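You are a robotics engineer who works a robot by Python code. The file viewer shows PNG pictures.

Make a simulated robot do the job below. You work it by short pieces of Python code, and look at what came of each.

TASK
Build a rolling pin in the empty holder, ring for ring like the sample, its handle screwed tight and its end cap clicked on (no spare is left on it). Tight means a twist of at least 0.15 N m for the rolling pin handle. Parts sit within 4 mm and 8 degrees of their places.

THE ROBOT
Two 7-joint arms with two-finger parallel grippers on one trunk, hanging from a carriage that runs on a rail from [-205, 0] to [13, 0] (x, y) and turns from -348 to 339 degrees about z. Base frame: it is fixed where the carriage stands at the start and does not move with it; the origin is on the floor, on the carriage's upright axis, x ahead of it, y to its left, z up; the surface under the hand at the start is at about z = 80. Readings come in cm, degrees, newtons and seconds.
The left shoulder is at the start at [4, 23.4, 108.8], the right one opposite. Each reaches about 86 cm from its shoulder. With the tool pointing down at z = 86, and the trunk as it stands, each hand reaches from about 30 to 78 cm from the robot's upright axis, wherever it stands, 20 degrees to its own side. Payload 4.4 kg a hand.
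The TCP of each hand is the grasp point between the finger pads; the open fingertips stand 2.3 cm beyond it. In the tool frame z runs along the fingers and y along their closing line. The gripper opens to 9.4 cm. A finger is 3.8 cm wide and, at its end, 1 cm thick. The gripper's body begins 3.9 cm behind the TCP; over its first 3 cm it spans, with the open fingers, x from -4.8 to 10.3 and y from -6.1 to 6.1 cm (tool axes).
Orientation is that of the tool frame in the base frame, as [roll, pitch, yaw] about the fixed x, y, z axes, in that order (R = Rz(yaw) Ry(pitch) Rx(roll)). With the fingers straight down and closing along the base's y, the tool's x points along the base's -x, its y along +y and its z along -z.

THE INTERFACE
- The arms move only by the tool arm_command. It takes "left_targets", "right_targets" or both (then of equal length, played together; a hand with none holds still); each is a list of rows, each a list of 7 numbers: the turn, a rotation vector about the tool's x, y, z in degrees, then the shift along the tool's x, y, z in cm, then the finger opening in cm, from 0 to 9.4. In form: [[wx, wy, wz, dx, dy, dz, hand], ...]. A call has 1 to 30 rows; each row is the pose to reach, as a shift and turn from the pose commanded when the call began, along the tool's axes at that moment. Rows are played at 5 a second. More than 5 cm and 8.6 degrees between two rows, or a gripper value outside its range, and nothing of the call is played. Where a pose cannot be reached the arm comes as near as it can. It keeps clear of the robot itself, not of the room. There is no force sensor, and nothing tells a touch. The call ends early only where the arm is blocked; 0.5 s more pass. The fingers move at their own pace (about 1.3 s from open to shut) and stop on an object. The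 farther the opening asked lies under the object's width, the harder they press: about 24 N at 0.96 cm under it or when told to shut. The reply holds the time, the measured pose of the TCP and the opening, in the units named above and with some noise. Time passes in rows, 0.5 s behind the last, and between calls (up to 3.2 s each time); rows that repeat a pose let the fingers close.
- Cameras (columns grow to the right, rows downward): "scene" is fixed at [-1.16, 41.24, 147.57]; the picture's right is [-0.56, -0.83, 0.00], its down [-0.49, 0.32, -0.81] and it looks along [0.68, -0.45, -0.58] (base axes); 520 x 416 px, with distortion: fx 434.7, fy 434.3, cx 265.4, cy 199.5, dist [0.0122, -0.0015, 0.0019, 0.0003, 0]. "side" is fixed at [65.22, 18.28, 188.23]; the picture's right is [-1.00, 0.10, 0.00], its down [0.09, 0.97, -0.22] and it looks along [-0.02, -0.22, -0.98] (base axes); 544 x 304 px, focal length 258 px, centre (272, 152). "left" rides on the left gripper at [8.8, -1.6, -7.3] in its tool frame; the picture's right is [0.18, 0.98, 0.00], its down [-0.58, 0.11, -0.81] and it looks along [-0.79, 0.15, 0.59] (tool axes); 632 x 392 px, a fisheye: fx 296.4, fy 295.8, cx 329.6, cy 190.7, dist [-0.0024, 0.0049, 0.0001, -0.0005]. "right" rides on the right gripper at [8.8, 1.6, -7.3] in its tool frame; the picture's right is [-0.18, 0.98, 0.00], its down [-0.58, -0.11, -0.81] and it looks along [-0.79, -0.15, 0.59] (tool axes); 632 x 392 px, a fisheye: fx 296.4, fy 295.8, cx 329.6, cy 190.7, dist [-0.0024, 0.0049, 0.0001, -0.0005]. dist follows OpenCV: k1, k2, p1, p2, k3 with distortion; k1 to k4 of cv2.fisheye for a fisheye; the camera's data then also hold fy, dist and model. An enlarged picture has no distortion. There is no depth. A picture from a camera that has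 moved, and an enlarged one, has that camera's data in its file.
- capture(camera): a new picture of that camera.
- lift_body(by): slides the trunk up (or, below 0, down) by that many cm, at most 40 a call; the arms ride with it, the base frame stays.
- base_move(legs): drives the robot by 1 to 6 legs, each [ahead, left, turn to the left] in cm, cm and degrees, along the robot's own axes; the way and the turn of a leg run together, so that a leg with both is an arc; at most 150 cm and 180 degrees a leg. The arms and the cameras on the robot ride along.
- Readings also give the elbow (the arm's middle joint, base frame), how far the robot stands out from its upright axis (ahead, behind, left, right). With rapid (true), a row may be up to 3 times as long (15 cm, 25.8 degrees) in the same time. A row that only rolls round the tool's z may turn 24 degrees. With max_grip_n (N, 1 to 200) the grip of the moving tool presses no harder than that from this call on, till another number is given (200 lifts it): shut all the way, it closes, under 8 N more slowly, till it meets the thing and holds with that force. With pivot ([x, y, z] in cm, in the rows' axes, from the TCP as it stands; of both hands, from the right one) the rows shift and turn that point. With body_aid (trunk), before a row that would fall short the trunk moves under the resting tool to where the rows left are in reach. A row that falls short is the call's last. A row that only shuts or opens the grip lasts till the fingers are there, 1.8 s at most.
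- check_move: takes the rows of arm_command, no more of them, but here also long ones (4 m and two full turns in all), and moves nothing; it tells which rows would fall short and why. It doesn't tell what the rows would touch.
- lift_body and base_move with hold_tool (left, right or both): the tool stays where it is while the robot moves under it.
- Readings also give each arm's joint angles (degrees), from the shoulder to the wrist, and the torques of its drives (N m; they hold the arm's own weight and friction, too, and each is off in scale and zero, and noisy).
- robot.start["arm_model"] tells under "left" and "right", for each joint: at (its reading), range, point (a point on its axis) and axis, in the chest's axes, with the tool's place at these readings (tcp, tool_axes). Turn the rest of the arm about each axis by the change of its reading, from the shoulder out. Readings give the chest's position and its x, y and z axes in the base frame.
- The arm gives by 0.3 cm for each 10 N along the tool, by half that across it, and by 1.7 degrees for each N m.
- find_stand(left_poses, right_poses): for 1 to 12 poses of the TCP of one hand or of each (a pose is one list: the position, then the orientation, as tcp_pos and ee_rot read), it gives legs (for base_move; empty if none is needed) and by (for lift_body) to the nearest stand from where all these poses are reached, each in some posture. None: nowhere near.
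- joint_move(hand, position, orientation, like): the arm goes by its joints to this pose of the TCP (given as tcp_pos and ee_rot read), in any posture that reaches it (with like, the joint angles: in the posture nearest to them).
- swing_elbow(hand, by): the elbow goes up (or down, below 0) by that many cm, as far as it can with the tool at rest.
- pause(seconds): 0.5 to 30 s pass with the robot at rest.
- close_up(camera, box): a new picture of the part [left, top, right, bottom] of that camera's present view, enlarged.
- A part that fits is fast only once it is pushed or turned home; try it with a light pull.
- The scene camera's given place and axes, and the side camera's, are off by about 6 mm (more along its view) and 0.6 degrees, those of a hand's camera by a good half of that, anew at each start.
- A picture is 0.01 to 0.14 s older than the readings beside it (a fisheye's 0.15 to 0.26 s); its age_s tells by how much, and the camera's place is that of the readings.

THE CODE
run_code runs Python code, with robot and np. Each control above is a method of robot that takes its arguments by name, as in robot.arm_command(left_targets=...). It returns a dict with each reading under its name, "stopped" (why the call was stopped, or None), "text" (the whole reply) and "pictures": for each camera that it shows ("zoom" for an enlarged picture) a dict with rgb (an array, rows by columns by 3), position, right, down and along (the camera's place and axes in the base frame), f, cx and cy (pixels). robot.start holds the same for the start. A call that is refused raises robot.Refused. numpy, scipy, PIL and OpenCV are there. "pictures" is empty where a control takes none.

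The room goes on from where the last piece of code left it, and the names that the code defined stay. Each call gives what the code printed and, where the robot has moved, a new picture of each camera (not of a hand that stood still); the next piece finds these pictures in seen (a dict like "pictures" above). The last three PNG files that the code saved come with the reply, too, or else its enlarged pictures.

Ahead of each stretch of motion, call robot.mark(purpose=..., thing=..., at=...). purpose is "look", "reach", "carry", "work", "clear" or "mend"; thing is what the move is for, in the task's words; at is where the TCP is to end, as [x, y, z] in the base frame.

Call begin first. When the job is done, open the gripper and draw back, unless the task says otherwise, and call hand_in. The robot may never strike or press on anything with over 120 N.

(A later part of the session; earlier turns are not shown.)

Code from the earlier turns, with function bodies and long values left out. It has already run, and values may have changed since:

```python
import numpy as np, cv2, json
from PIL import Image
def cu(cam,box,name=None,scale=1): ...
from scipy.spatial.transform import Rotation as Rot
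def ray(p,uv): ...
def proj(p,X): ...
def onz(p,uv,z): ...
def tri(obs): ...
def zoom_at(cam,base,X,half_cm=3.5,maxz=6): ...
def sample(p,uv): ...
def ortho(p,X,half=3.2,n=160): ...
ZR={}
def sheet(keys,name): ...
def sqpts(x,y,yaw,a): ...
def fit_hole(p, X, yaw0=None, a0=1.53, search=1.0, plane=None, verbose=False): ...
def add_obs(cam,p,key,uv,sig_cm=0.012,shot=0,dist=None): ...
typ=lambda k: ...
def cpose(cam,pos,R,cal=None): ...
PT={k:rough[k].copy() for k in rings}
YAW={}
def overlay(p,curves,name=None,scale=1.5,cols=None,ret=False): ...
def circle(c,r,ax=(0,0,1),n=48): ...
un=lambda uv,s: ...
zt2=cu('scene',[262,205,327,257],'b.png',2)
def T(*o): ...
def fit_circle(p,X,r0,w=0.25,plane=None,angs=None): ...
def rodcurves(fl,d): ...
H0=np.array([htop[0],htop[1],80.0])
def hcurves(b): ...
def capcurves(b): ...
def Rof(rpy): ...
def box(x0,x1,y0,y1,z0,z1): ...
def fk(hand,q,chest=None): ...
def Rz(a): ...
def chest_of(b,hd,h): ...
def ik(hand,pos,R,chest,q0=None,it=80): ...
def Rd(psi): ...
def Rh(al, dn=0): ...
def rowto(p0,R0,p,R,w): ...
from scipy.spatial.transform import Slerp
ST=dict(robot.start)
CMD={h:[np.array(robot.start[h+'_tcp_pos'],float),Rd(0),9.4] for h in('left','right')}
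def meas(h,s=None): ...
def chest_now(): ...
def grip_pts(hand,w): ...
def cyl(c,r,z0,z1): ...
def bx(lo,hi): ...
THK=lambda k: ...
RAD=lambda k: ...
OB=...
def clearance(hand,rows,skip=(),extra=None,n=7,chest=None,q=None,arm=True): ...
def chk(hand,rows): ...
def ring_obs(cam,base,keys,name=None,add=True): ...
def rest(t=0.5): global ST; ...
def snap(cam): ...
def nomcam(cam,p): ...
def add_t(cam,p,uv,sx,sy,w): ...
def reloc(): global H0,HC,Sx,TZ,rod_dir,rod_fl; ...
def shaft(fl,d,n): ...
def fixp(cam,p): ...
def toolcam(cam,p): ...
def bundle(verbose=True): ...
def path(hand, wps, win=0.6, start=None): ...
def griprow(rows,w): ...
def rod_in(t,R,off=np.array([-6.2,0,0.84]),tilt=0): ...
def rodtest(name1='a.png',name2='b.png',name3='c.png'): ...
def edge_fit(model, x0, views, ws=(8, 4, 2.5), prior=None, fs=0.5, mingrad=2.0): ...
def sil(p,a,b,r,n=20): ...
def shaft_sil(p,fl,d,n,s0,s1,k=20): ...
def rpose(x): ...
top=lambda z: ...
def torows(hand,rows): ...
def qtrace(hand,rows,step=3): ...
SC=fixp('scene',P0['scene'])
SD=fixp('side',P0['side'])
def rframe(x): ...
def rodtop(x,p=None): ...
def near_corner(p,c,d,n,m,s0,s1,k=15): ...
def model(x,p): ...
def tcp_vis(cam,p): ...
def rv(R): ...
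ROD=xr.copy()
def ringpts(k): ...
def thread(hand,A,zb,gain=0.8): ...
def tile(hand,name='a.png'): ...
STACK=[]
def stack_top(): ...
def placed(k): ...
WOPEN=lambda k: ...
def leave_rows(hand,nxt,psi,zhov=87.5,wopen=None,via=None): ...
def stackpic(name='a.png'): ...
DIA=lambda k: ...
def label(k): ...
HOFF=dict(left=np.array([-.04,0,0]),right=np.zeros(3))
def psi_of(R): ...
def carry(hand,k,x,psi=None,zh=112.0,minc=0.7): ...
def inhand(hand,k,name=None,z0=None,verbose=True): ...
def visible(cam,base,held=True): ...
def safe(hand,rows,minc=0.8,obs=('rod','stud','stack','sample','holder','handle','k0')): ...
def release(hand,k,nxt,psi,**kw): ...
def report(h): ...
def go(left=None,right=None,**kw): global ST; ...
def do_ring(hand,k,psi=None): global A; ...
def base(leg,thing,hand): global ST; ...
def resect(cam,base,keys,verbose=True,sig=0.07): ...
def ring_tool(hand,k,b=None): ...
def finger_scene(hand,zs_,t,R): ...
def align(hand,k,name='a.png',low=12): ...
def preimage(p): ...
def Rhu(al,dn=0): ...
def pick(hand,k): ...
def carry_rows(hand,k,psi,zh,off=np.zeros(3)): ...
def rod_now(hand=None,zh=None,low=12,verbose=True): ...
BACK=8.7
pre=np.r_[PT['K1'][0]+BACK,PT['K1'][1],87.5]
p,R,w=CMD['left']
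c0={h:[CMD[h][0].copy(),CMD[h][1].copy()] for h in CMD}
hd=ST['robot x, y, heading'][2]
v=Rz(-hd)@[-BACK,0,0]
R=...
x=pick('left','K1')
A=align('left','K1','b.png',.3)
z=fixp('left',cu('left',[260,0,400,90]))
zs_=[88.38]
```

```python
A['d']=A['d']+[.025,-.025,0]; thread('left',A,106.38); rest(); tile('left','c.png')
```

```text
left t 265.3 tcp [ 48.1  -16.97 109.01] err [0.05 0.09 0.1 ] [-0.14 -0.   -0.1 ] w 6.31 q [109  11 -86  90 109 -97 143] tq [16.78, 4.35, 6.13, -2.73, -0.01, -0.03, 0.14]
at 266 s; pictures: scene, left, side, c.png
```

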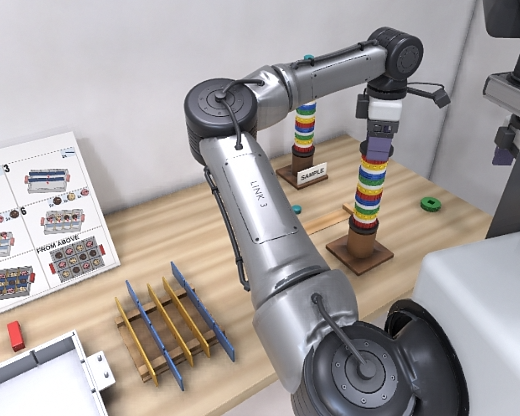

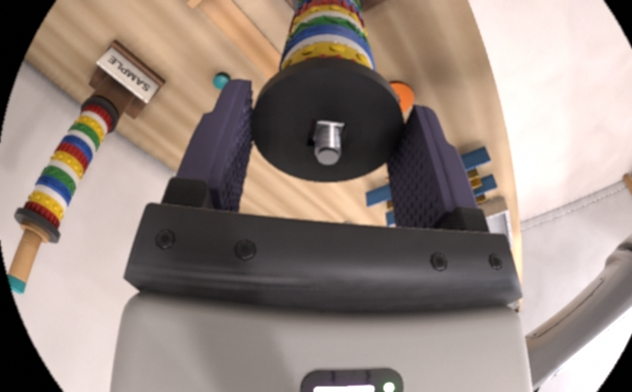

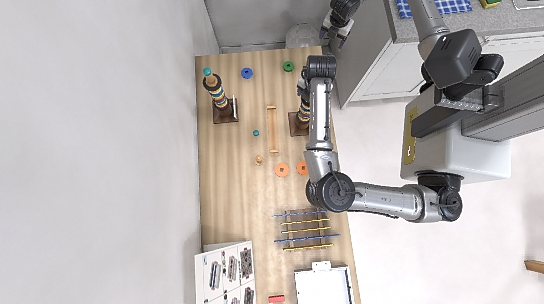

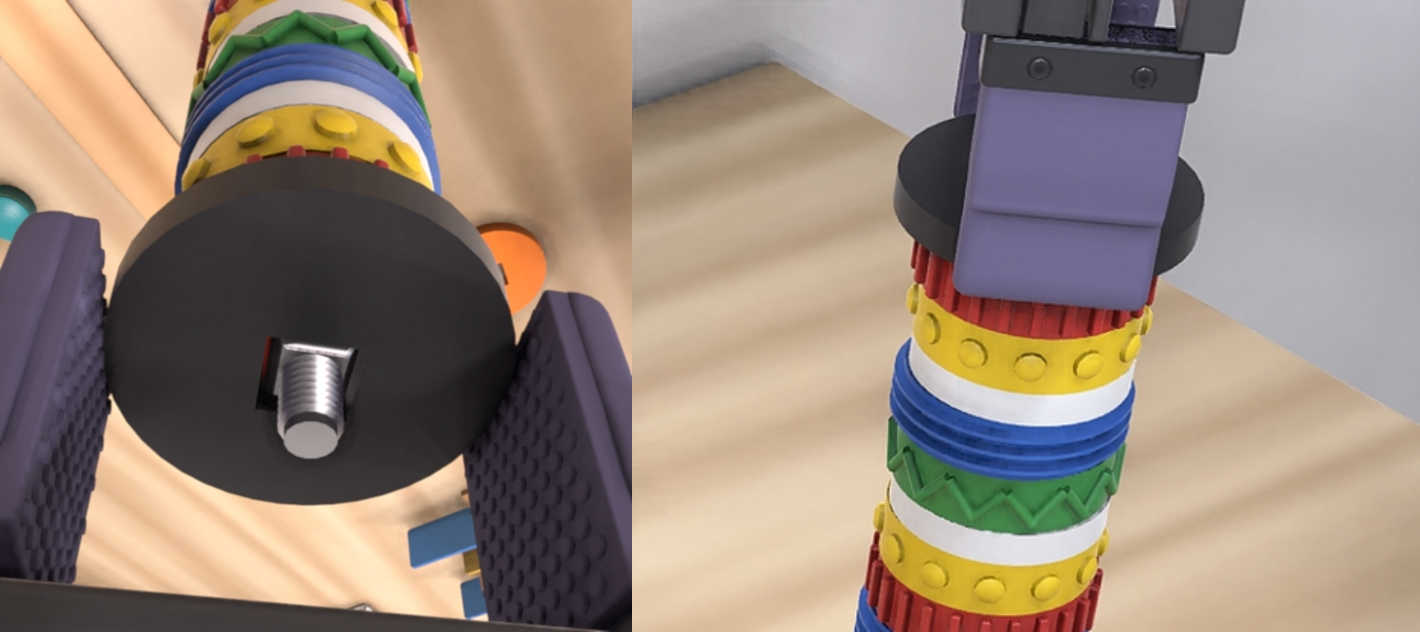

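```python
reloc(); print(H0)
zc_=fixp('side',ZR['cap','side']); zc2_=fixp('scene',ZR['cap','scene'])
def capmodel(x,p):
    b=np.array([x[0],x[1],80.]); out=sil(p,b+[0,0,.1],b+[0,0,.9],x[2],8)
    an=np.arctan2(*(p['position']-b)[1::-1])+np.radians(np.linspace(-70,70,20)); out.append(b+x[2]*np.c_[np.cos(an),np.sin(an),0*an])
    return out if p is not zc_ else out[2:]+[b+[0,0,1.05]-x[2]*np.c_[np.cos(an),np.sin(an),0*an]]
xc,sd,res=edge_fit(capmodel,[68.3,-14.55,1.22],[zc_,zc2_,fixp('scene',zt2)],ws=(8,4,2)); print(xc,sd,res); capc=np.r_[xc[:2],80]
OB['handle']=cyl(H0,2,80,86.7); OB['cap']=cyl(capc,1.25,80,81.3)
PSH=58
rowsH=leave_rows('left',np.r_[H0[:2],91.5],PSH,wopen=4.6)
OB['stack']=cyl(ROD,2.65,88,106.3); OB['ktop']=cyl(ROD,3.2,106.3,107.1)
clearance('left',rowsH[3:]); chk('left',rowsH)
ALH=30; Rhold=Rhu(ALH,0); phold=np.r_[ROD[:2],97.05]-Rhold[:,2]*.6
p,R,_=CMD['right']; sl=Slerp([0,1],Rot.from_matrix([R,Rhold]))
rowsS=path('right',[([41.5,-30,97],sl(.62).as_matrix(),7.4,16,35),(phold-Rhold[:,2]*6.2,Rhold,None,14,35),(phold,None,None,7)],win=.6)
clearance('right',rowsS); qtrace('right',rowsS,2); chk('right',rowsS)
```

```text
[ 59.744 -28.444  83.097] [0.01  0.013 0.021]
[ 61.097 -28.607  83.097] [0.022 0.009 0.021]
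[67.824 -2.164 86.69 ] [0.013 0.017 0.024]
[67.824 -2.164 79.986]
[ 68.279 -14.488   1.236] [0.005 0.005 0.003] [[0.2, 0.44], [0.08, 0.3, 0.12], [0.22, 0.12, 0.25]]
13 rows; clear: [('ktop', (1.8, 'finger', 0)), ('stud', (1.87, 'finger', 1)), ('handle', (2.52, 'finger', 12)), ('rod', (2.72, 'finger', 1)), ('stack', (2.72, 'finger', 0)), ('cradle', (7.74, 'finger', 12)), ('table', (9.2, 'finger', 12))] other (12.89, 'cam', 0)
  q end [ 102.   26. -111.   78.  104.  -78.  122.] elbow [ 51.  25. 114.] ikerr 0.0
check: every row is in reach
21 rows; clear: [('counter', (-0.2, 'upper', 14)), ('stack', (1.05, 'finger', 18)), ('rod', (2.7, 'finger', 18)), ('k0', (3.4, 'cam', 20)), ('holder', (3.52, 'cam', 20)), ('plate', (4.75, 'cam', 19)), ('other', (5.01, 'body', 20))] other (5.01, 'body', 20)
  q end [ 57.  45. -74. 133. -11. -37.  76.] elbow [ 18. -54.  93.] ikerr 0.0
   0 [ 34.9 -44.  100.9] [ 112.   69. -100.  121.  102.  -95.  -18.] 0.0 [  7. -60. 114.]
   2 [ 36.  -41.7 100.2] [ 114.   70. -104.  123.  102.  -83.  -15.] 0.0 [  6. -60. 114.]
   4 [ 37.6 -38.3  99.3] [ 111.   71. -103.  127.  100.  -68.  -10.] 0.0 [  6. -61. 113.]
   6 [ 39.2 -34.9  98.3] [ 107.   71. -103.  131.   92.  -53.   -2.] 0.0 [  6. -61. 112.]
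   8 [ 40.8 -31.5  97.4] [ 101.   70. -103.  134.   76.  -37.   12.] 0.0 [  7. -61. 110.]
   10 [ 41.7 -27.9  97. ] [ 90.  68. -98. 138.  45. -28.  40.] 0.0 [  8. -60. 108.]
   12 [ 41.9 -24.1  97. ] [ 70.  63. -84. 141.  11. -31.  65.] 0.0 [ 10. -60. 102.]
   14 [ 42.5 -20.7  97. ] [ 55.  56. -74. 141. -11. -36.  77.] 0.0 [ 12. -57.  95.]
   16 [ 44.6 -19.   97.1] [ 55.  51. -74. 138. -12. -37.  77.] 0.0 [ 15. -56.  94.]
   18 [ 46.9 -17.7  97.1] [ 57.  46. -74. 134. -11. -37.  76.] 0.0 [ 17. -54.  93.]
   20 [ 47.6 -17.3  97. ] [ 57.  45. -74. 133. -11. -37.  76.] 0.0 [ 18. -54.  93.]
check: every row is in reach
at 266 s; pictures: scene, side
```

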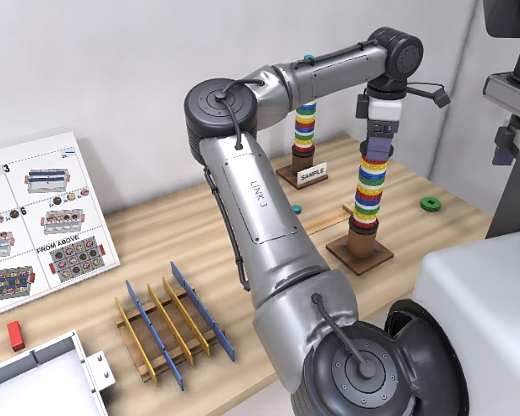

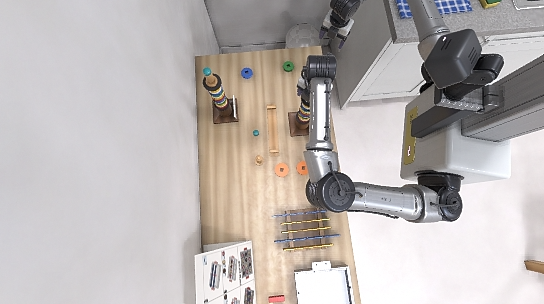

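```python
for ALH in(30,40):
    Rhold=Rh(ALH,0); phold=np.r_[ROD[:2],97.05]-Rhold[:,2]*.6
    p,R,_=CMD['right']; sl=Slerp([0,1],Rot.from_matrix([R,Rhold])); print(np.degrees(Rot.from_matrix(R.T@Rhold).magnitude()))
    rowsS=path('right',[([44,-29.5,98],sl(.62).as_matrix(),7.4,16,42),(phold-Rhold[:,2]*6.2,Rhold,None,14,42),(phold,None,None,8)],win=.6)
    clearance('right',rowsS); qtrace('right',rowsS,3); chk('right',rowsS)
```

```text
162.91812664267698
27 rows; clear: [('stack', (1.05, 'finger', 24)), ('other', (1.14, 'cam', 26)), ('rod', (2.7, 'finger', 24)), ('ktop', (3.4, 'cam', 26)), ('k0', (4.33, 'body', 26)), ('holder', (4.95, 'body', 26)), ('stud', (6.1, 'cam', 26))] other (1.14, 'cam', 26)
  q end [  87.   45. -109.  133.  -29.  -46.  -71.] elbow [ 22. -55. 106.] ikerr 0.79
   0 [ 34.9 -44.1 100.9] [ 112.   69. -100.  121.  102.  -95.  -19.] 0.0 [  7. -60. 114.]
   3 [ 36.7 -41.2 100.3] [ 121.   64. -111.  128.   90.  -87.  -22.] 0.0 [  8. -59. 117.]
   6 [ 38.9 -37.7  99.6] [ 118.   60. -111.  136.   70.  -83.  -25.] 0.0 [ 11. -59. 117.]
   9 [ 41.1 -34.1  98.9] [ 111.   56. -110.  141.   47.  -82.  -30.] 0.0 [ 15. -58. 116.]
   12 [ 43.3 -30.6  98.2] [ 103.   53. -110.  143.   23.  -80.  -40.] 0.0 [ 17. -57. 113.]
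   15 [ 43.5 -27.   97.7] [  95.   53. -111.  144.   -0.  -73.  -53.] 0.68 [ 17. -57. 109.]
   18 [ 42.8 -23.4  97.4] [  89.   54. -110.  144.  -20.  -59.  -65.] 0.0 [ 17. -58. 106.]
   21 [ 43.  -20.   97.1] [  87.   53. -110.  140.  -32.  -46.  -71.] 0.0 [ 17. -57. 105.]
   24 [ 46.8 -17.7  97.1] [  87.   46. -109.  134.  -30.  -46.  -71.] 0.0 [ 21. -55. 106.]
   26 [ 47.6 -17.3  97. ] [  87.   45. -109.  133.  -29.  -46.  -71.] 0.0 [ 22. -55. 106.]
check: right hand would fall short: row 15, 16, 17, 18, 19 (row 15: joint 4 at its end (1 is at the shoulder); short by 0.5 cm and 3.0 degrees; another posture of the arm reaches the last pose; with body_aid the robot looks for a place from which the rows are in reach)
169.95760301031058
28 rows; clear: [('stack', (1.05, 'finger', 25)), ('other', (1.15, 'cam', 27)), ('rod', (2.7, 'finger', 25)), ('ktop', (3.4, 'cam', 27)), ('k0', (4.33, 'body', 27)), ('holder', (4.95, 'body', 27)), ('stud', (6.1, 'cam', 27))] other (1.15, 'cam', 27)
  q end [  88.   47. -108.  129.  -39.  -31.  -61.] elbow [ 21. -56. 106.] ikerr 0.0
   0 [ 34.9 -44.1 100.9] [ 112.   69. -100.  121.  102.  -95.  -19.] 0.0 [  7. -60. 114.]
   3 [ 36.6 -41.4 100.3] [ 121.   65. -111.  128.   90.  -86.  -23.] 0.0 [  8. -60. 116.]
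   6 [ 38.7 -38.   99.7] [ 118.   62. -111.  136.   70.  -81.  -26.] 0.0 [ 10. -59. 116.]
   9 [ 40.8 -34.6  99. ] [ 112.   59. -110.  142.   48.  -78.  -31.] 0.0 [ 13. -59. 115.]
   12 [ 42.9 -31.2  98.3] [ 104.   57. -110.  144.   23.  -72.  -40.] 0.0 [ 15. -58. 112.]
   15 [ 43.8 -28.   97.8] [  96.   57. -110.  143.    1.  -62.  -51.] 0.0 [ 15. -59. 109.]
   18 [ 43.4 -24.9  97.5] [  91.   59. -111.  141.  -20.  -47.  -59.] 0.0 [ 14. -59. 107.]
   21 [ 43.1 -21.8  97.1] [  87.   58. -109.  137.  -40.  -31.  -60.] 0.0 [ 14. -59. 106.]
   24 [ 45.9 -18.8  97.1] [  87.   51. -109.  132.  -41.  -30.  -61.] 0.0 [ 18. -57. 106.]
   27 [ 47.6 -17.4  97. ] [  88.   47. -108.  129.  -39.  -31.  -61.] 0.0 [ 21. -56. 106.]
check: every row is in reach
at 266 s; pictures: scene, side
```

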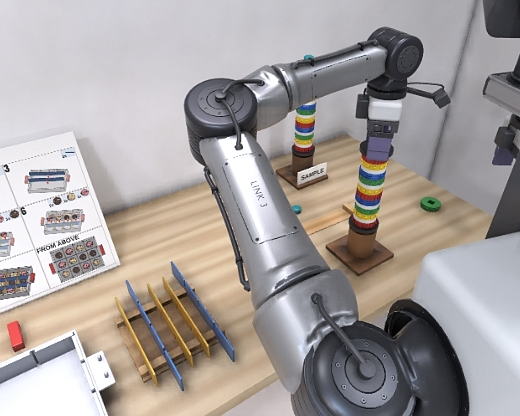

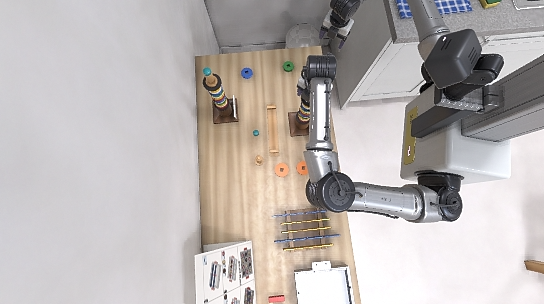

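```python
robot.mark(purpose='clear',thing=label('K1'),at=[float(v) for v in rowsH[-1][0]])
STACK.append('K1'); go(left=rowsH); rest()
ALH=40; Rhold=Rh(ALH,0); phold=np.r_[ROD[:2],96.4]-Rhold[:,2]*.6
p,R,_=CMD['right']; sl=Slerp([0,1],Rot.from_matrix([R,Rhold]))
rowsS=path('right',[([46.5,-31,97],sl(.6).as_matrix(),7.4,16,42),(phold-Rhold[:,2]*6.2,Rhold,None,14,42),(phold-Rhold[:,2]*5,None,None,8)],win=.6)
clearance('right',rowsS); qtrace('right',rowsS,3)
r=robot.check_move(right_targets=torows('right',rowsS+[(phold,Rhold,7.4)])); assert 'every row' in r['text'],r['text']
robot.mark(purpose='reach',thing='rolling pin (to hold it still)',at=[float(v) for v in phold])
go(right=rowsS); rest()
z=fixp('scene',zoom_at('scene',SC,np.r_[ROD[:2],100],12)); t,R=CMD['right'][:2]
overlay(z,[c@R.T+t for c in box(-1.9,1.9,3.7,4.7,2.3,0)]+[circle([ROD[0],ROD[1],107.1],3.19)]+rodtop(ROD)[2:3],'a.png',2)
z=cu('right',[200,0,460,230]); b=toolcam('right',z); overlay(b,[(circle([ROD[0],ROD[1],zz],2.6)-t)@R for zz in(95.65,102.0)],'b.png',1.4)
```

```text
left t 270.2 tcp [67.87 -2.05 91.48] err [ 0.05  0.11 -0.02] [0. 0. 0.] w 5.12 q [ 94  28 -96  78  94 -86 123] tq [19.17, 1.33, 6.39, -1.36, 0.0, -0.15, 0.12]
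24 rows; clear: [('stack', (1.79, 'finger', 18)), ('rod', (3.44, 'finger', 18)), ('k0', (5.58, 'finger', 23)), ('holder', (6.39, 'finger', 23)), ('ktop', (6.69, 'finger', 17)), ('counter', (7.78, 'upper', 21)), ('stud', (8.43, 'finger', 17))] other (15.46, 'finger', 23)
  q end [  86.   56. -109.  134.  -45.  -29.  -60.] elbow [ 16. -58. 105.] ikerr 0.0
   0 [ 34.9 -44.1 100.9] [ 112.   69. -100.  121.  101.  -95.  -19.] 0.0 [  7. -60. 114.]
   3 [ 37.2 -41.5 100.1] [ 120.   64. -111.  127.   89.  -85.  -24.] 0.0 [  8. -59. 116.]
   6 [ 40.1 -38.2  99.1] [ 116.   61. -111.  134.   68.  -79.  -28.] 0.0 [ 11. -59. 116.]
   9 [ 43.  -35.   98.2] [ 109.   58. -111.  138.   44.  -75.  -33.] 0.0 [ 14. -58. 114.]
   12 [ 45.8 -31.7  97.2] [ 101.   56. -111.  138.   19.  -67.  -42.] 0.0 [ 15. -58. 111.]
   15 [ 45.5 -28.2  96.8] [  94.   57. -111.  140.   -5.  -57.  -52.] 0.0 [ 15. -59. 108.]
   18 [ 44.1 -24.6  96.6] [  89.   58. -111.  139.  -26.  -43.  -58.] 0.0 [ 14. -59. 106.]
   21 [ 43.3 -21.2  96.4] [  86.   57. -109.  135.  -45.  -29.  -59.] 0.0 [ 15. -59. 105.]
   23 [ 43.8 -20.6  96.4] [  86.   56. -109.  134.  -45.  -29.  -60.] 0.0 [ 16. -58. 105.]
right t 275.8 tcp [ 43.67 -20.57  96.38] err [-0.13  0.03 -0.02] [-0.02 -0.3   0.2 ] w 7.37 q [  81   57 -103  134  -43  -26  -64] tq [11.34, 2.25, 5.95, 3.14, -0.34, -0.52, -0.07]
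1.92 times; it has an f, cx and cy of its own (632, 632, 3)
at 276 s; pictures: scene, right, left, side, a.png, b.png
```

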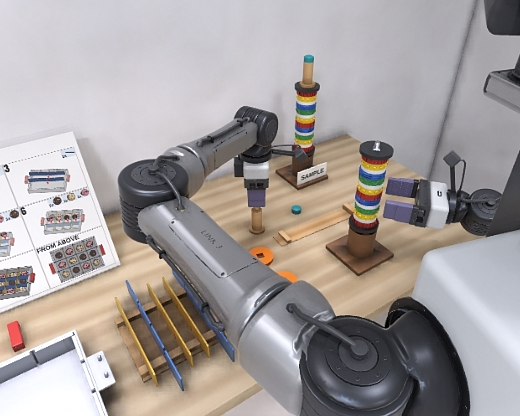

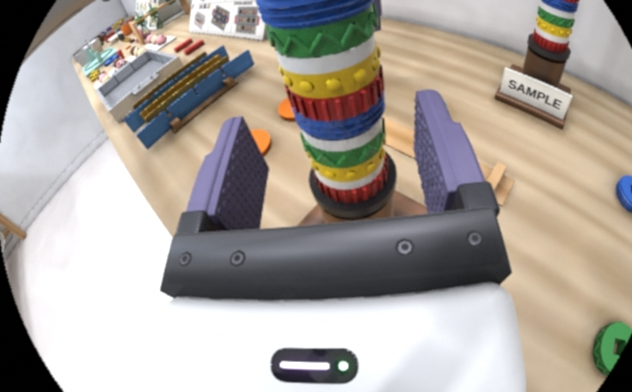

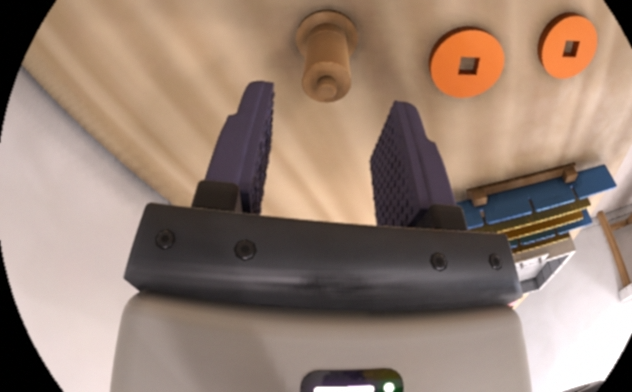

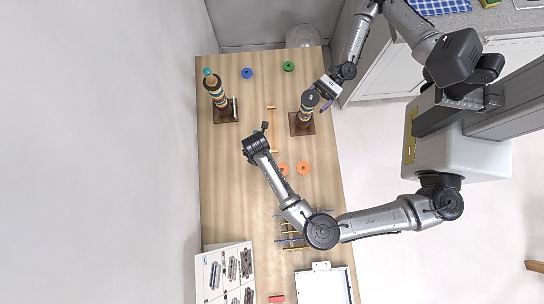

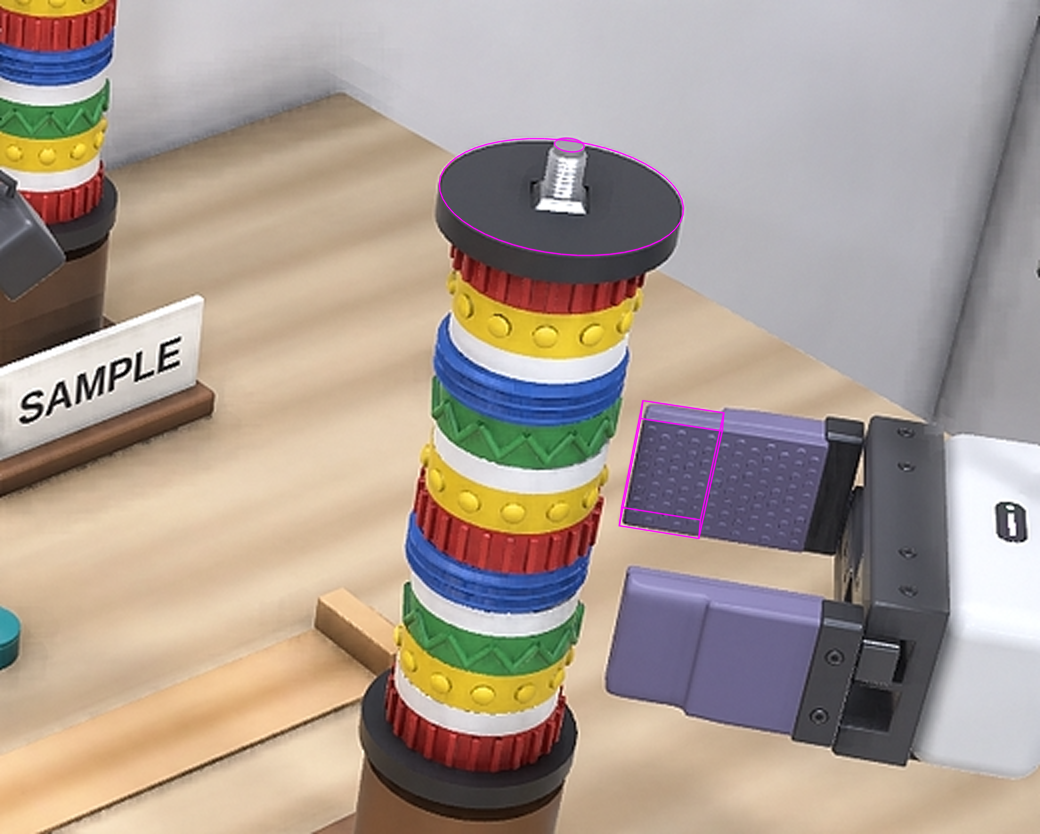

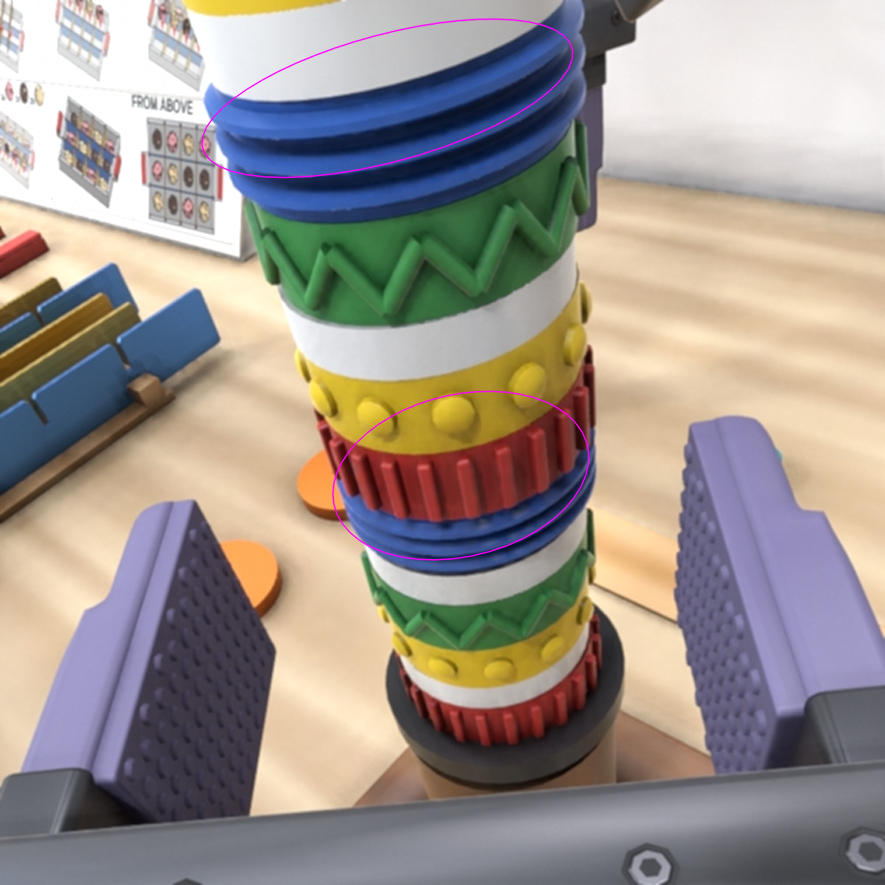

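```python
ph2=phold+Rhold[:,1]*.15+Rhold[:,2]*.05
go(right=griprow(path('right',[(ph2,None,None,7)],win=.5),4.4),max_grip_n=14); rest(); report('right'); report('left')
def stud_now(name=None):
    a=fixp('scene',zoom_at('scene',SC,np.r_[ROD[:2],107.5],2)); b=fixp('side',zoom_at('side',SD,np.r_[ROD[:2],107.5],2))
    def model(x,p):
        return [circle([x[0],x[1],x[2]],.38,(0,0,1),24),circle([x[3],x[4],x[5]],3.19)]
    x,sd,res=edge_fit(model,[ROD[0],ROD[1],108.6,ROD[0],ROD[1],107.1],[a,b],ws=(6,4,2)); print('stud',x,sd,res)
    if name: Image.fromarray(np.hstack([overlay(a,model(x,a),scale=1.5,ret=True)[:608],overlay(b,model(x,b),scale=2,ret=True)[:,200:900]])).save(name)
    return x
S_=stud_now('a.png')
pl=snap('left'); resect('left',pl,['O1','O2']); t,R=tcp_vis('left',pl); print('left off',t-CMD['left'][0],rv(R@CMD['left'][1].T))
z=fixp('left',zoom_at('left',fixp('left',pl),H0+[0,0,3],4))
def hmodel(x,p):
    b=np.array([x[0],x[1],80.]); an=np.arctan2(*(p['position']-b)[1::-1])+np.radians(np.linspace(-100,100,30))
    return sil(p,b+[0,0,2.5],b+[0,0,5.5],x[3],10)+[b+[0,0,.6]+2*np.c_[np.cos(an),np.sin(an),0*an],circle(b+[0,0,x[2]],x[3])]
xh,sd,res=edge_fit(hmodel,[H0[0],H0[1],5.8,1.2],[z],ws=(8,4,2)); print(xh,sd,res,H0); overlay(z,hmodel(xh,z),'b.png',1.3)
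```

```text
right t 279.2 tcp [ 47.65 -17.47  96.47] err [-0.12 -0.    0.07] [ 0.04 -0.3   0.3 ] w 5.1 q [  82   48 -103  128  -39  -29  -65] tq [12.4, 1.68, 6.28, 3.16, -0.53, -0.48, -0.08]
right t 279.7 tcp [ 47.65 -17.47  96.47] err [-0.12 -0.    0.07] [ 0.02 -0.3   0.3 ] w 5.09 q [  82   48 -103  128  -39  -29  -65] tq [12.49, 1.71, 6.82, 2.63, -0.4, -0.38, -0.04]
left t 279.7 tcp [67.88 -2.03 91.47] err [ 0.06  0.13 -0.03] [0. 0. 0.] w 4.63 q [ 93  28 -96  78  94 -86 123] tq [19.21, 1.62, 5.83, -0.05, 0.05, -0.02, 0.19]
stud [ 48.105 -17.035 108.604  48.136 -17.073 107.074] [0.01  0.013 0.009 0.005 0.007 0.006] [[0.22, 0.24], [0.25, 0.12]]
resect ['O1', 'O2'] [-0.01   0.085 -0.03  -0.015 -0.     0.061] max res 0.004
left off [0.012 0.055 0.012] [ 0.061  0.042 -0.032]
[67.853 -2.185  5.937  1.258] [0.001 0.002 0.004 0.001] [[0.44, 0.79, 0.33, 0.24]] [67.824 -2.164 79.986]
at 280 s; pictures: scene, right, side, a.png, b.png
```

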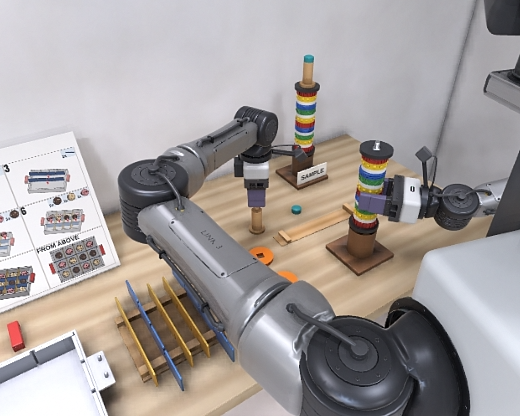

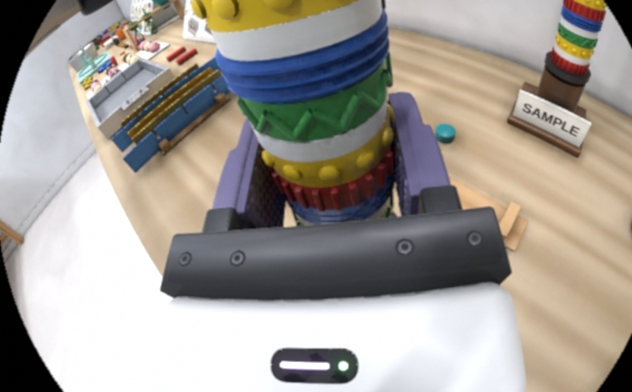

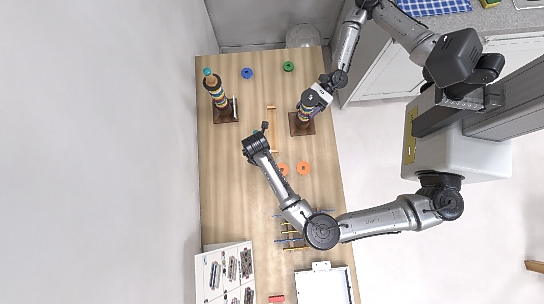

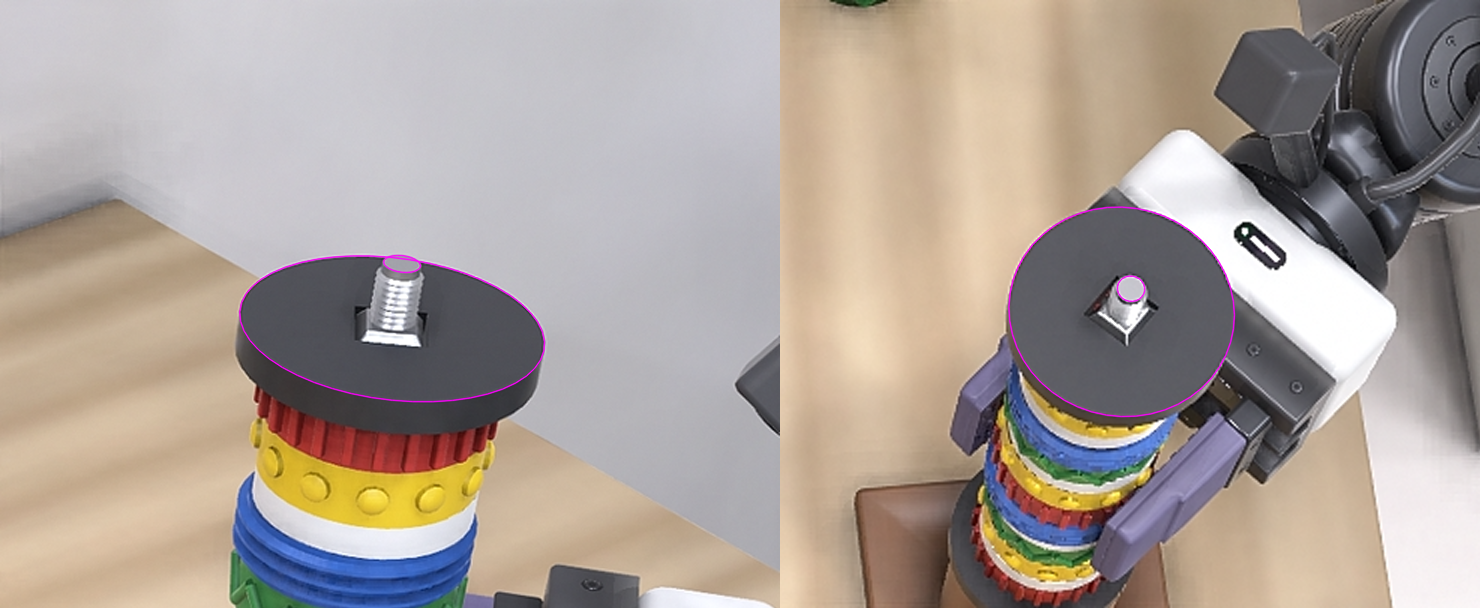

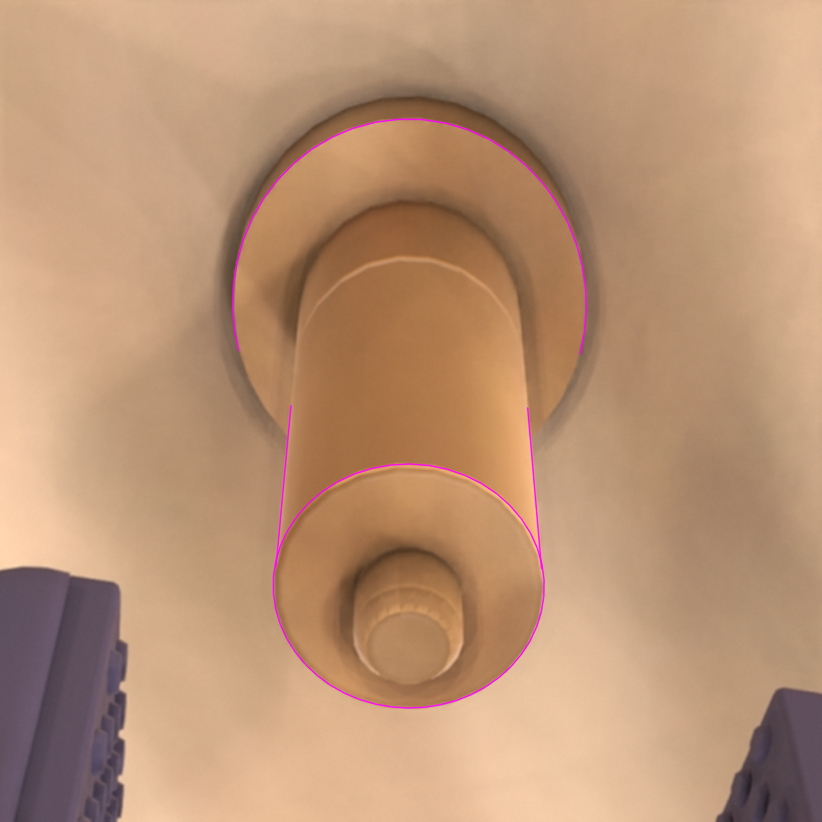

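```python
off=t-CMD['left'][0]; tgt=np.array([67.85,-2.18,84.3])-off*.8
robot.mark(purpose='reach',thing='rolling pin handle',at=[float(v) for v in tgt])
go(left=griprow(path('left',[(tgt+[0,0,3],None,None,9),(tgt,None,None,7)],win=.5),1.4),max_grip_n=7.9)
assert 2.2<ST['left_width']<2.7
def handle_inhand(name=None):
    z=robot.close_up(camera='left',box=[250,60,410,230])['pictures']['zoom']; tc=toolcam('left',z)
    def model(x,p):
        Rr=Rot.from_rotvec(np.radians([x[3],x[4],0])).as_matrix(); b=np.array(x[:3]); an=np.radians(np.linspace(-50,40,30)); a2=np.radians(np.linspace(-60,40,30))
        L=lambda P:np.array(P)@Rr.T+b
        arc=lambda r,h,a:L(np.c_[r*np.cos(a),r*np.sin(a),0*a-h])
        return [arc(2,0,an),arc(2,.6,an),arc(1.25,5.9,a2),L(circle([0,0,-6.7],.36))]
    x,sd,res=edge_fit(model,[0,0,4.3,0,0],[tc],ws=(8,4,2),prior=np.array([1,.03,.05,.3,1])); print('handle in hand',x,sd,res)
    if name: overlay(tc,model(x,tc),name,1.4)
    return x
xh=handle_inhand('a.png')
```

```text
left t 283.4 tcp [67.79 -2.   84.33] err [-0.05  0.22  0.04] [0.  0.  0.1] w 2.5 q [ 87  27 -98  76  89 -81 123] tq [19.02, 2.56, 5.81, 0.01, -0.02, 0.01, 0.2]
handle in hand [ 0.045 -0.011  4.31   0.25   1.022] [0.003 0.003 0.007 0.033 0.059] [[0.35, 0.58, 0.23, 0.28]]
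at 283 s; pictures: scene, right, left, side, a.png
```

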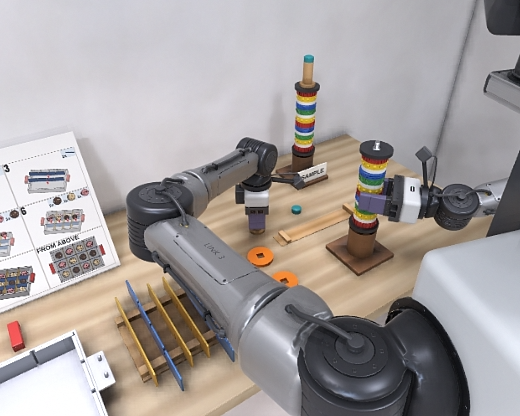

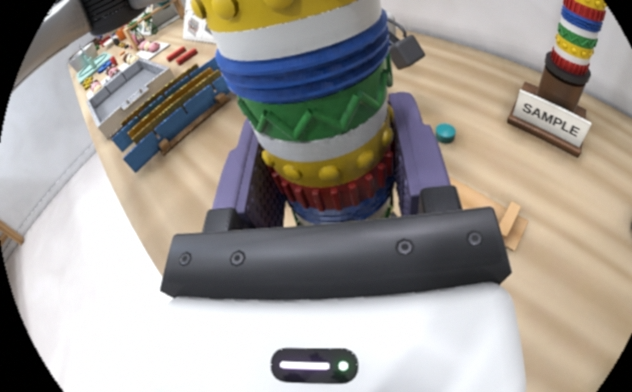

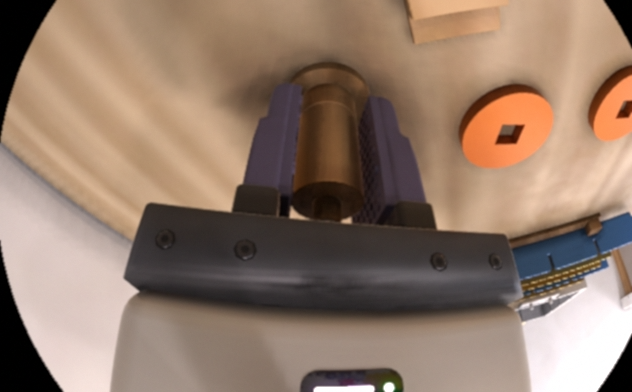

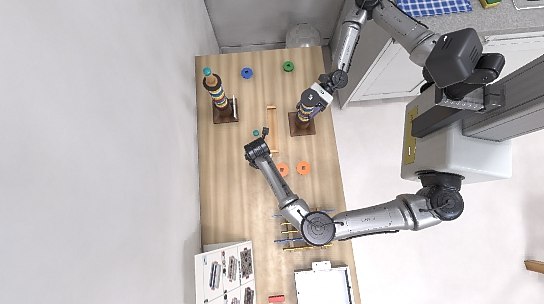

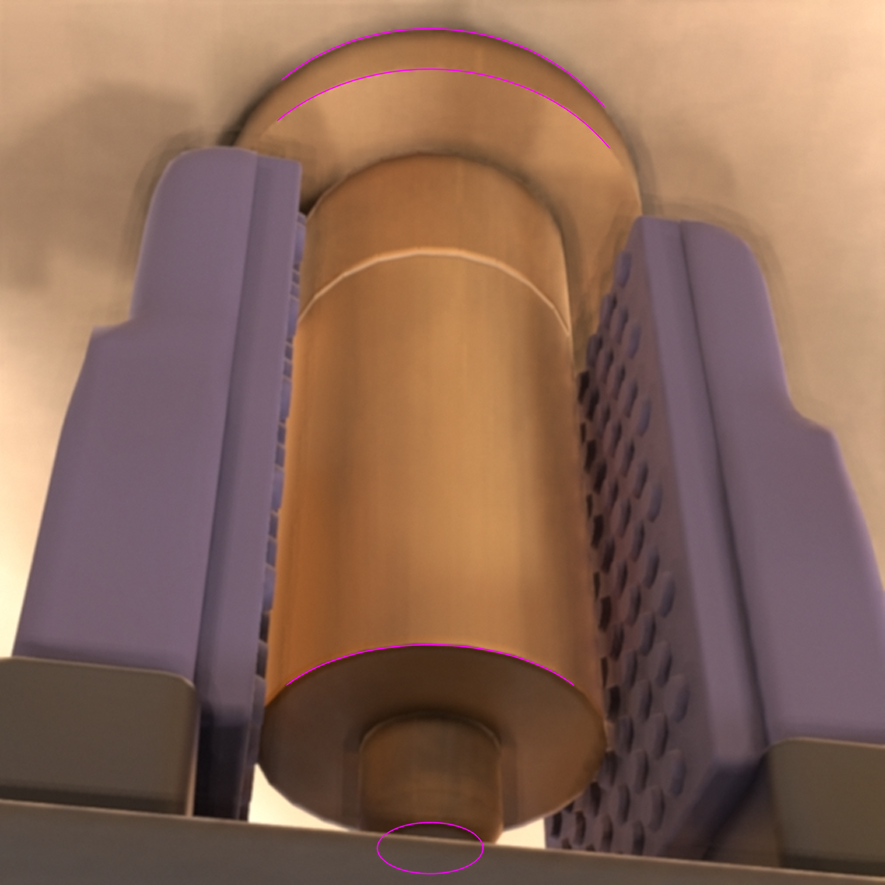

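```python
OB.pop('handle'); hp=np.vstack([circle([0,0,4.3],2,(0,0,1),12),circle([0,0,3.7],2,(0,0,1),12)])
ROD[:2]=S_[:2]
p,R,w=CMD['left']; tg=np.r_[ROD[:2],113.7]; d=p[:2]-tg[:2]; d/=np.linalg.norm(d)
rows=path('left',[(p+[0,0,5],None,None,10),(np.r_[tg[:2]+d*10,113],Rd(PSH),None,20),(np.r_[tg[:2]+d*2.5,114.2],None,None,14),(tg,None,None,7)],win=.7)
clearance('left',[(p,R,2.5) for p,R,w in rows],extra=hp,skip=('table',)); safe('left',[(p,R,2.5) for p,R,w in rows],1.5,('stud','ktop','stack','sample'))
test=rows+[(np.r_[ROD[:2],111.5],Rd(PSH),1.4)]
r=robot.check_move(left_targets=torows('left',test)); assert 'every row' in r['text'],r['text']
robot.mark(purpose='carry',thing='rolling pin handle',at=[float(ROD[0]),float(ROD[1]),111.5])
go(left=rows); rest()
def handle_align(zb,name='b.png'):
    a=fixp('scene',zoom_at('scene',SC,np.r_[ROD[:2],109],2.5)); pl=snap('left'); resect('left',pl,['O2','O1']); t,R=tcp_vis('left',pl)
    zl_=robot.close_up(camera='left',box=[240,0,420,150])['pictures']['zoom']; b=fixp('left',zl_)
    def model(x,p):
        c=np.array(x[:3]); az=np.arctan2(*(p['position']-c)[1::-1]); an=az+np.radians(np.linspace(-80,80,40) if p is a else np.linspace(-45,45,30)); u=np.c_[np.cos(an),np.sin(an),0*an]
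        return [c+2*u,c+[0,0,.6]+2*u]
    x,sd,res=edge_fit(model,np.r_[t[:2],zb],[a,b],ws=(8,4,2),prior=np.array([.3,.3,.3])); print('flange',x,sd,res,'tcp',t,'cmd',CMD['left'][0])
    def m2(x,p):
        c=np.array([x[0],x[1],107.07]); az=np.arctan2(*(p['position']-c)[1::-1]); an=az+np.radians(np.linspace(-100,100,50)); u=np.c_[np.cos(an),np.sin(an),0*an]
        return [c+3.19*u]
    x2,sd,res=edge_fit(m2,S_[3:5],[a,b],ws=(8,4,2)); print('black ring',x2,res,'was',S_[3:5])
    Image.fromarray(np.hstack([overlay(b,model(x,b)+m2(x2,b),scale=1,ret=True),overlay(a,model(x,a)+m2(x2,a)+[circle(S_[:3],.38)],scale=632/417,ret=True)[:632]])).save(name)
    d=(S_[:2]+x2-S_[3:5])-x[:2]; print('move',d); return d,x
dh,xfl=handle_align(109.4)
```

```text
18 rows; clear: [('stud', (1.08, 'load', 14)), ('ktop', (2.3, 'load', 17)), ('cradle', (2.32, 'finger', 0)), ('rod', (2.35, 'load', 15)), ('other', (2.98, 'load', 17)), ('stack', (3.1, 'load', 17)), ('O1', (5.07, 'finger', 0))] other (2.98, 'load', 17)
  q end [ 130.    8. -109.   86.  131.  -83.  143.] elbow [ 43.  15. 132.] ikerr 0.0
left t 287.2 tcp [ 48.11 -17.04 113.82] err [ 0.01 -0.    0.12] [0.  0.  0.1] w 2.49 q [116  10 -88  86 115 -98 152] tq [16.42, 4.62, 5.64, -4.35, -0.07, 0.04, 0.21]
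resect [] [ 0.011 -0.012  0.003  0.002  0.002  0.   ] max res None
flange [ 48.104 -17.074 109.427] [0.003 0.002 0.002] [[0.25, 0.23], [0.17, 0.2]] tcp [ 48.114 -17.035 113.709] cmd [ 48.105 -17.035 113.7  ]
black ring [ 48.149 -17.123] [[0.61], [0.56]] was [ 48.136 -17.073]
move [ 0.013 -0.012]
at 288 s; pictures: scene, left, side, b.png
```

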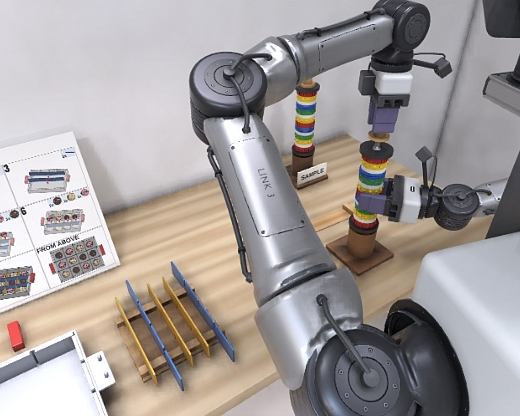

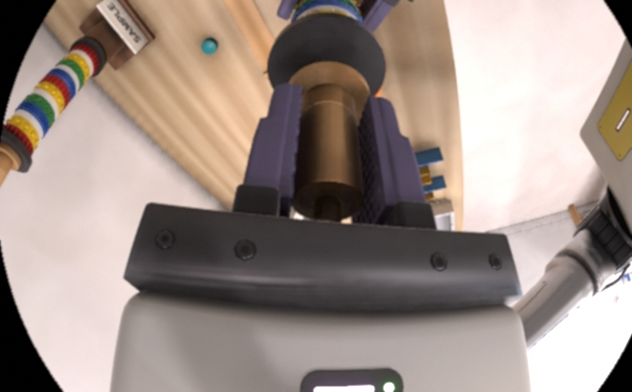

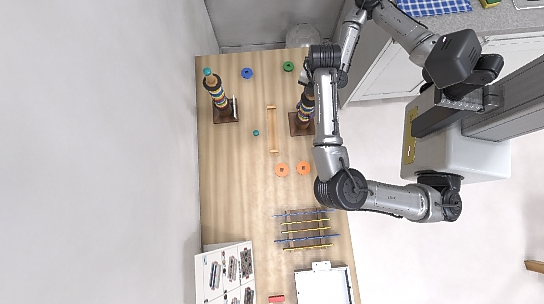

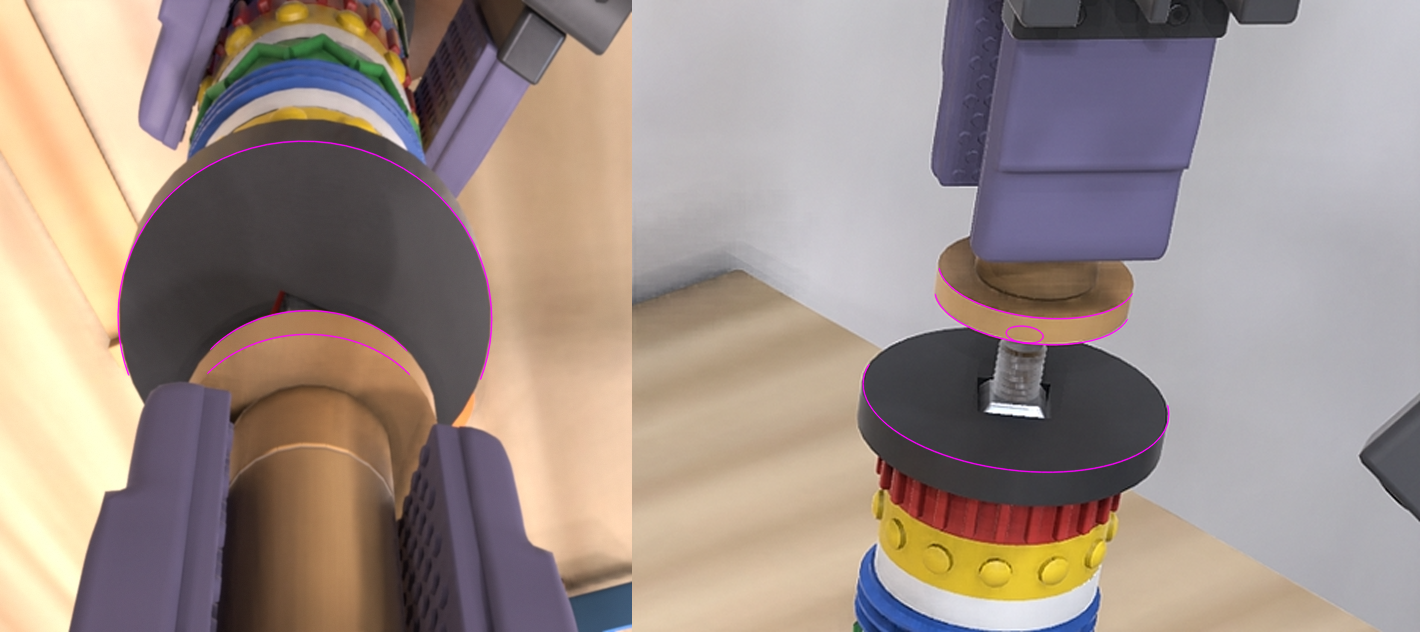

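```python
import inspect
print(CMD['left'][0], psi_of(CMD['left'][1]), CMD['left'][2])
print(CMD['right'][0], CMD['right'][2])
print({k:(v if k not in ('pictures','text') else None) for k,v in ST.items()})
```

```text
[ 48.105 -17.035 113.7  ] 58.00000000000001 1.4
[ 47.77  -17.466  96.4  ] 4.4
{'stopped': None, 'text': None, 'time': 287.7, 'left_tcp_pos': [48.13, -17.03, 113.83], 'left_ee_rot': [180.0, 0.0, -121.9], 'left_width': 2.49, 'left_joint angles': [115.7, 9.7, -88.2, 85.5, 115.0, -97.7, 152.1], 'left_joint torques': [16.3, 5.87, 5.4, -4.72, -0.02, -0.01, 0.07], 'left_elbow': [47.4, 15.04, 124.22], 'right_tcp_pos': [47.65, -17.46, 96.47], 'right_ee_rot': [33.7, -89.7, -173.7], 'right_width': 5.09, 'right_joint angles': [82.4, 48.0, -103.2, 128.6, -38.1, -28.7, -65.5], 'right_joint torques': [12.42, 1.82, 6.86, 2.49, -0.41, -0.49, -0.05], 'right_elbow': [19.8, -55.99, 103.36], 'trunk travel left (down, up)': [-21.7, 55.3], 'robot x, y, heading': [3.96, -0.16, -16.2], 'stands out': [52.6, 9.4, 32.9, 56.5], 'chest position': [3.95, 0.04, 108.06], 'chest axes': [[0.9607, -0.2776, -0.0001], [0.2776, 0.9607, 0.0001], [0.0001, -0.0001, 1.0]], 'pictures': None, 'arm_model': {'left': {'at': [99.48, 25.23, -65.3, 104.14, 106.74, -115.17, 84.57], 'range': [[-66.0, 170.0], [-23.0, 147.0], [-147.0, 147.0], [2.0, 144.0], [-164.0, 164.0], [-115.0, 115.0], [-172.0, 172.0]], 'point': [[4.0, 16.14, 0.0], [4.0, 23.43, 0.0], [14.02, 28.22, 1.68], [38.39, 36.83, 7.07], [42.23, 28.11, 12.31], [44.13, 8.16, 21.72], [44.13, 8.16, 16.22]], 'axis': [[0.0, -1.0, 0.0], [-0.1647, 0.0, 0.9863], [-0.8923, -0.4262, -0.149], [0.3253, -0.3781, -0.8667], [-0.0856, 0.9011, -0.4252], [-0.9955, -0.0946, 0.0], [0.0, -0.0001, 1.0]], 'slides': [False, False, False, False, False, False, False], 'tcp':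 [44.13, 8.16, 5.52], 'tool_axes': [[-1.0, 0.0, 0.0], [0.0, 1.0, 0.0001], [0.0, 0.0001, -1.0]]}, 'right': {'at': [118.61, 61.41, -82.58, 109.28, 115.59, -115.16, 54.56], 'range': [[-66.0, 170.0], [-23.0, 147.0], [-147.0, 147.0], [2.0, 144.0], [-164.0, 164.0], [-115.0, 115.0], [-172.0, 172.0]], 'point': [[4.0, -16.14, 0.0], [4.0, -23.44, 0.0], [8.72, -33.3, 2.58], [21.93, -54.84, 10.24], [29.36, -49.25, 15.89], [40.97, -32.92, 25.3], [40.97, -32.92, 19.8]], 'axis': [[0.0, -1.0, 0.0], [0.4788, 0.0, -0.8779], [0.4201, -0.8781, 0.2291], [-0.5744, -0.0618, 0.8163], [0.5244, 0.7378, 0.4249], [0.815, -0.5795, 0.0003], [0.0001, -0.0005, -1.0]], 'slides': [False, False, False, False, False, False, False], 'tcp': [40.97, -32.93, 9.1], 'tool_axes': [[-1.0, -0.0005, -0.0001], [-0.0005, 1.0, -0.0005], [0.0001, -0.0005, -1.0]]}}, "right joints allow a turn about the tool's z of": [360.0, -140.0], "left joints allow a turn about the tool's z of": [330.0, -50.0]}
at 288 s; pictures: none, as the robot has not moved
```

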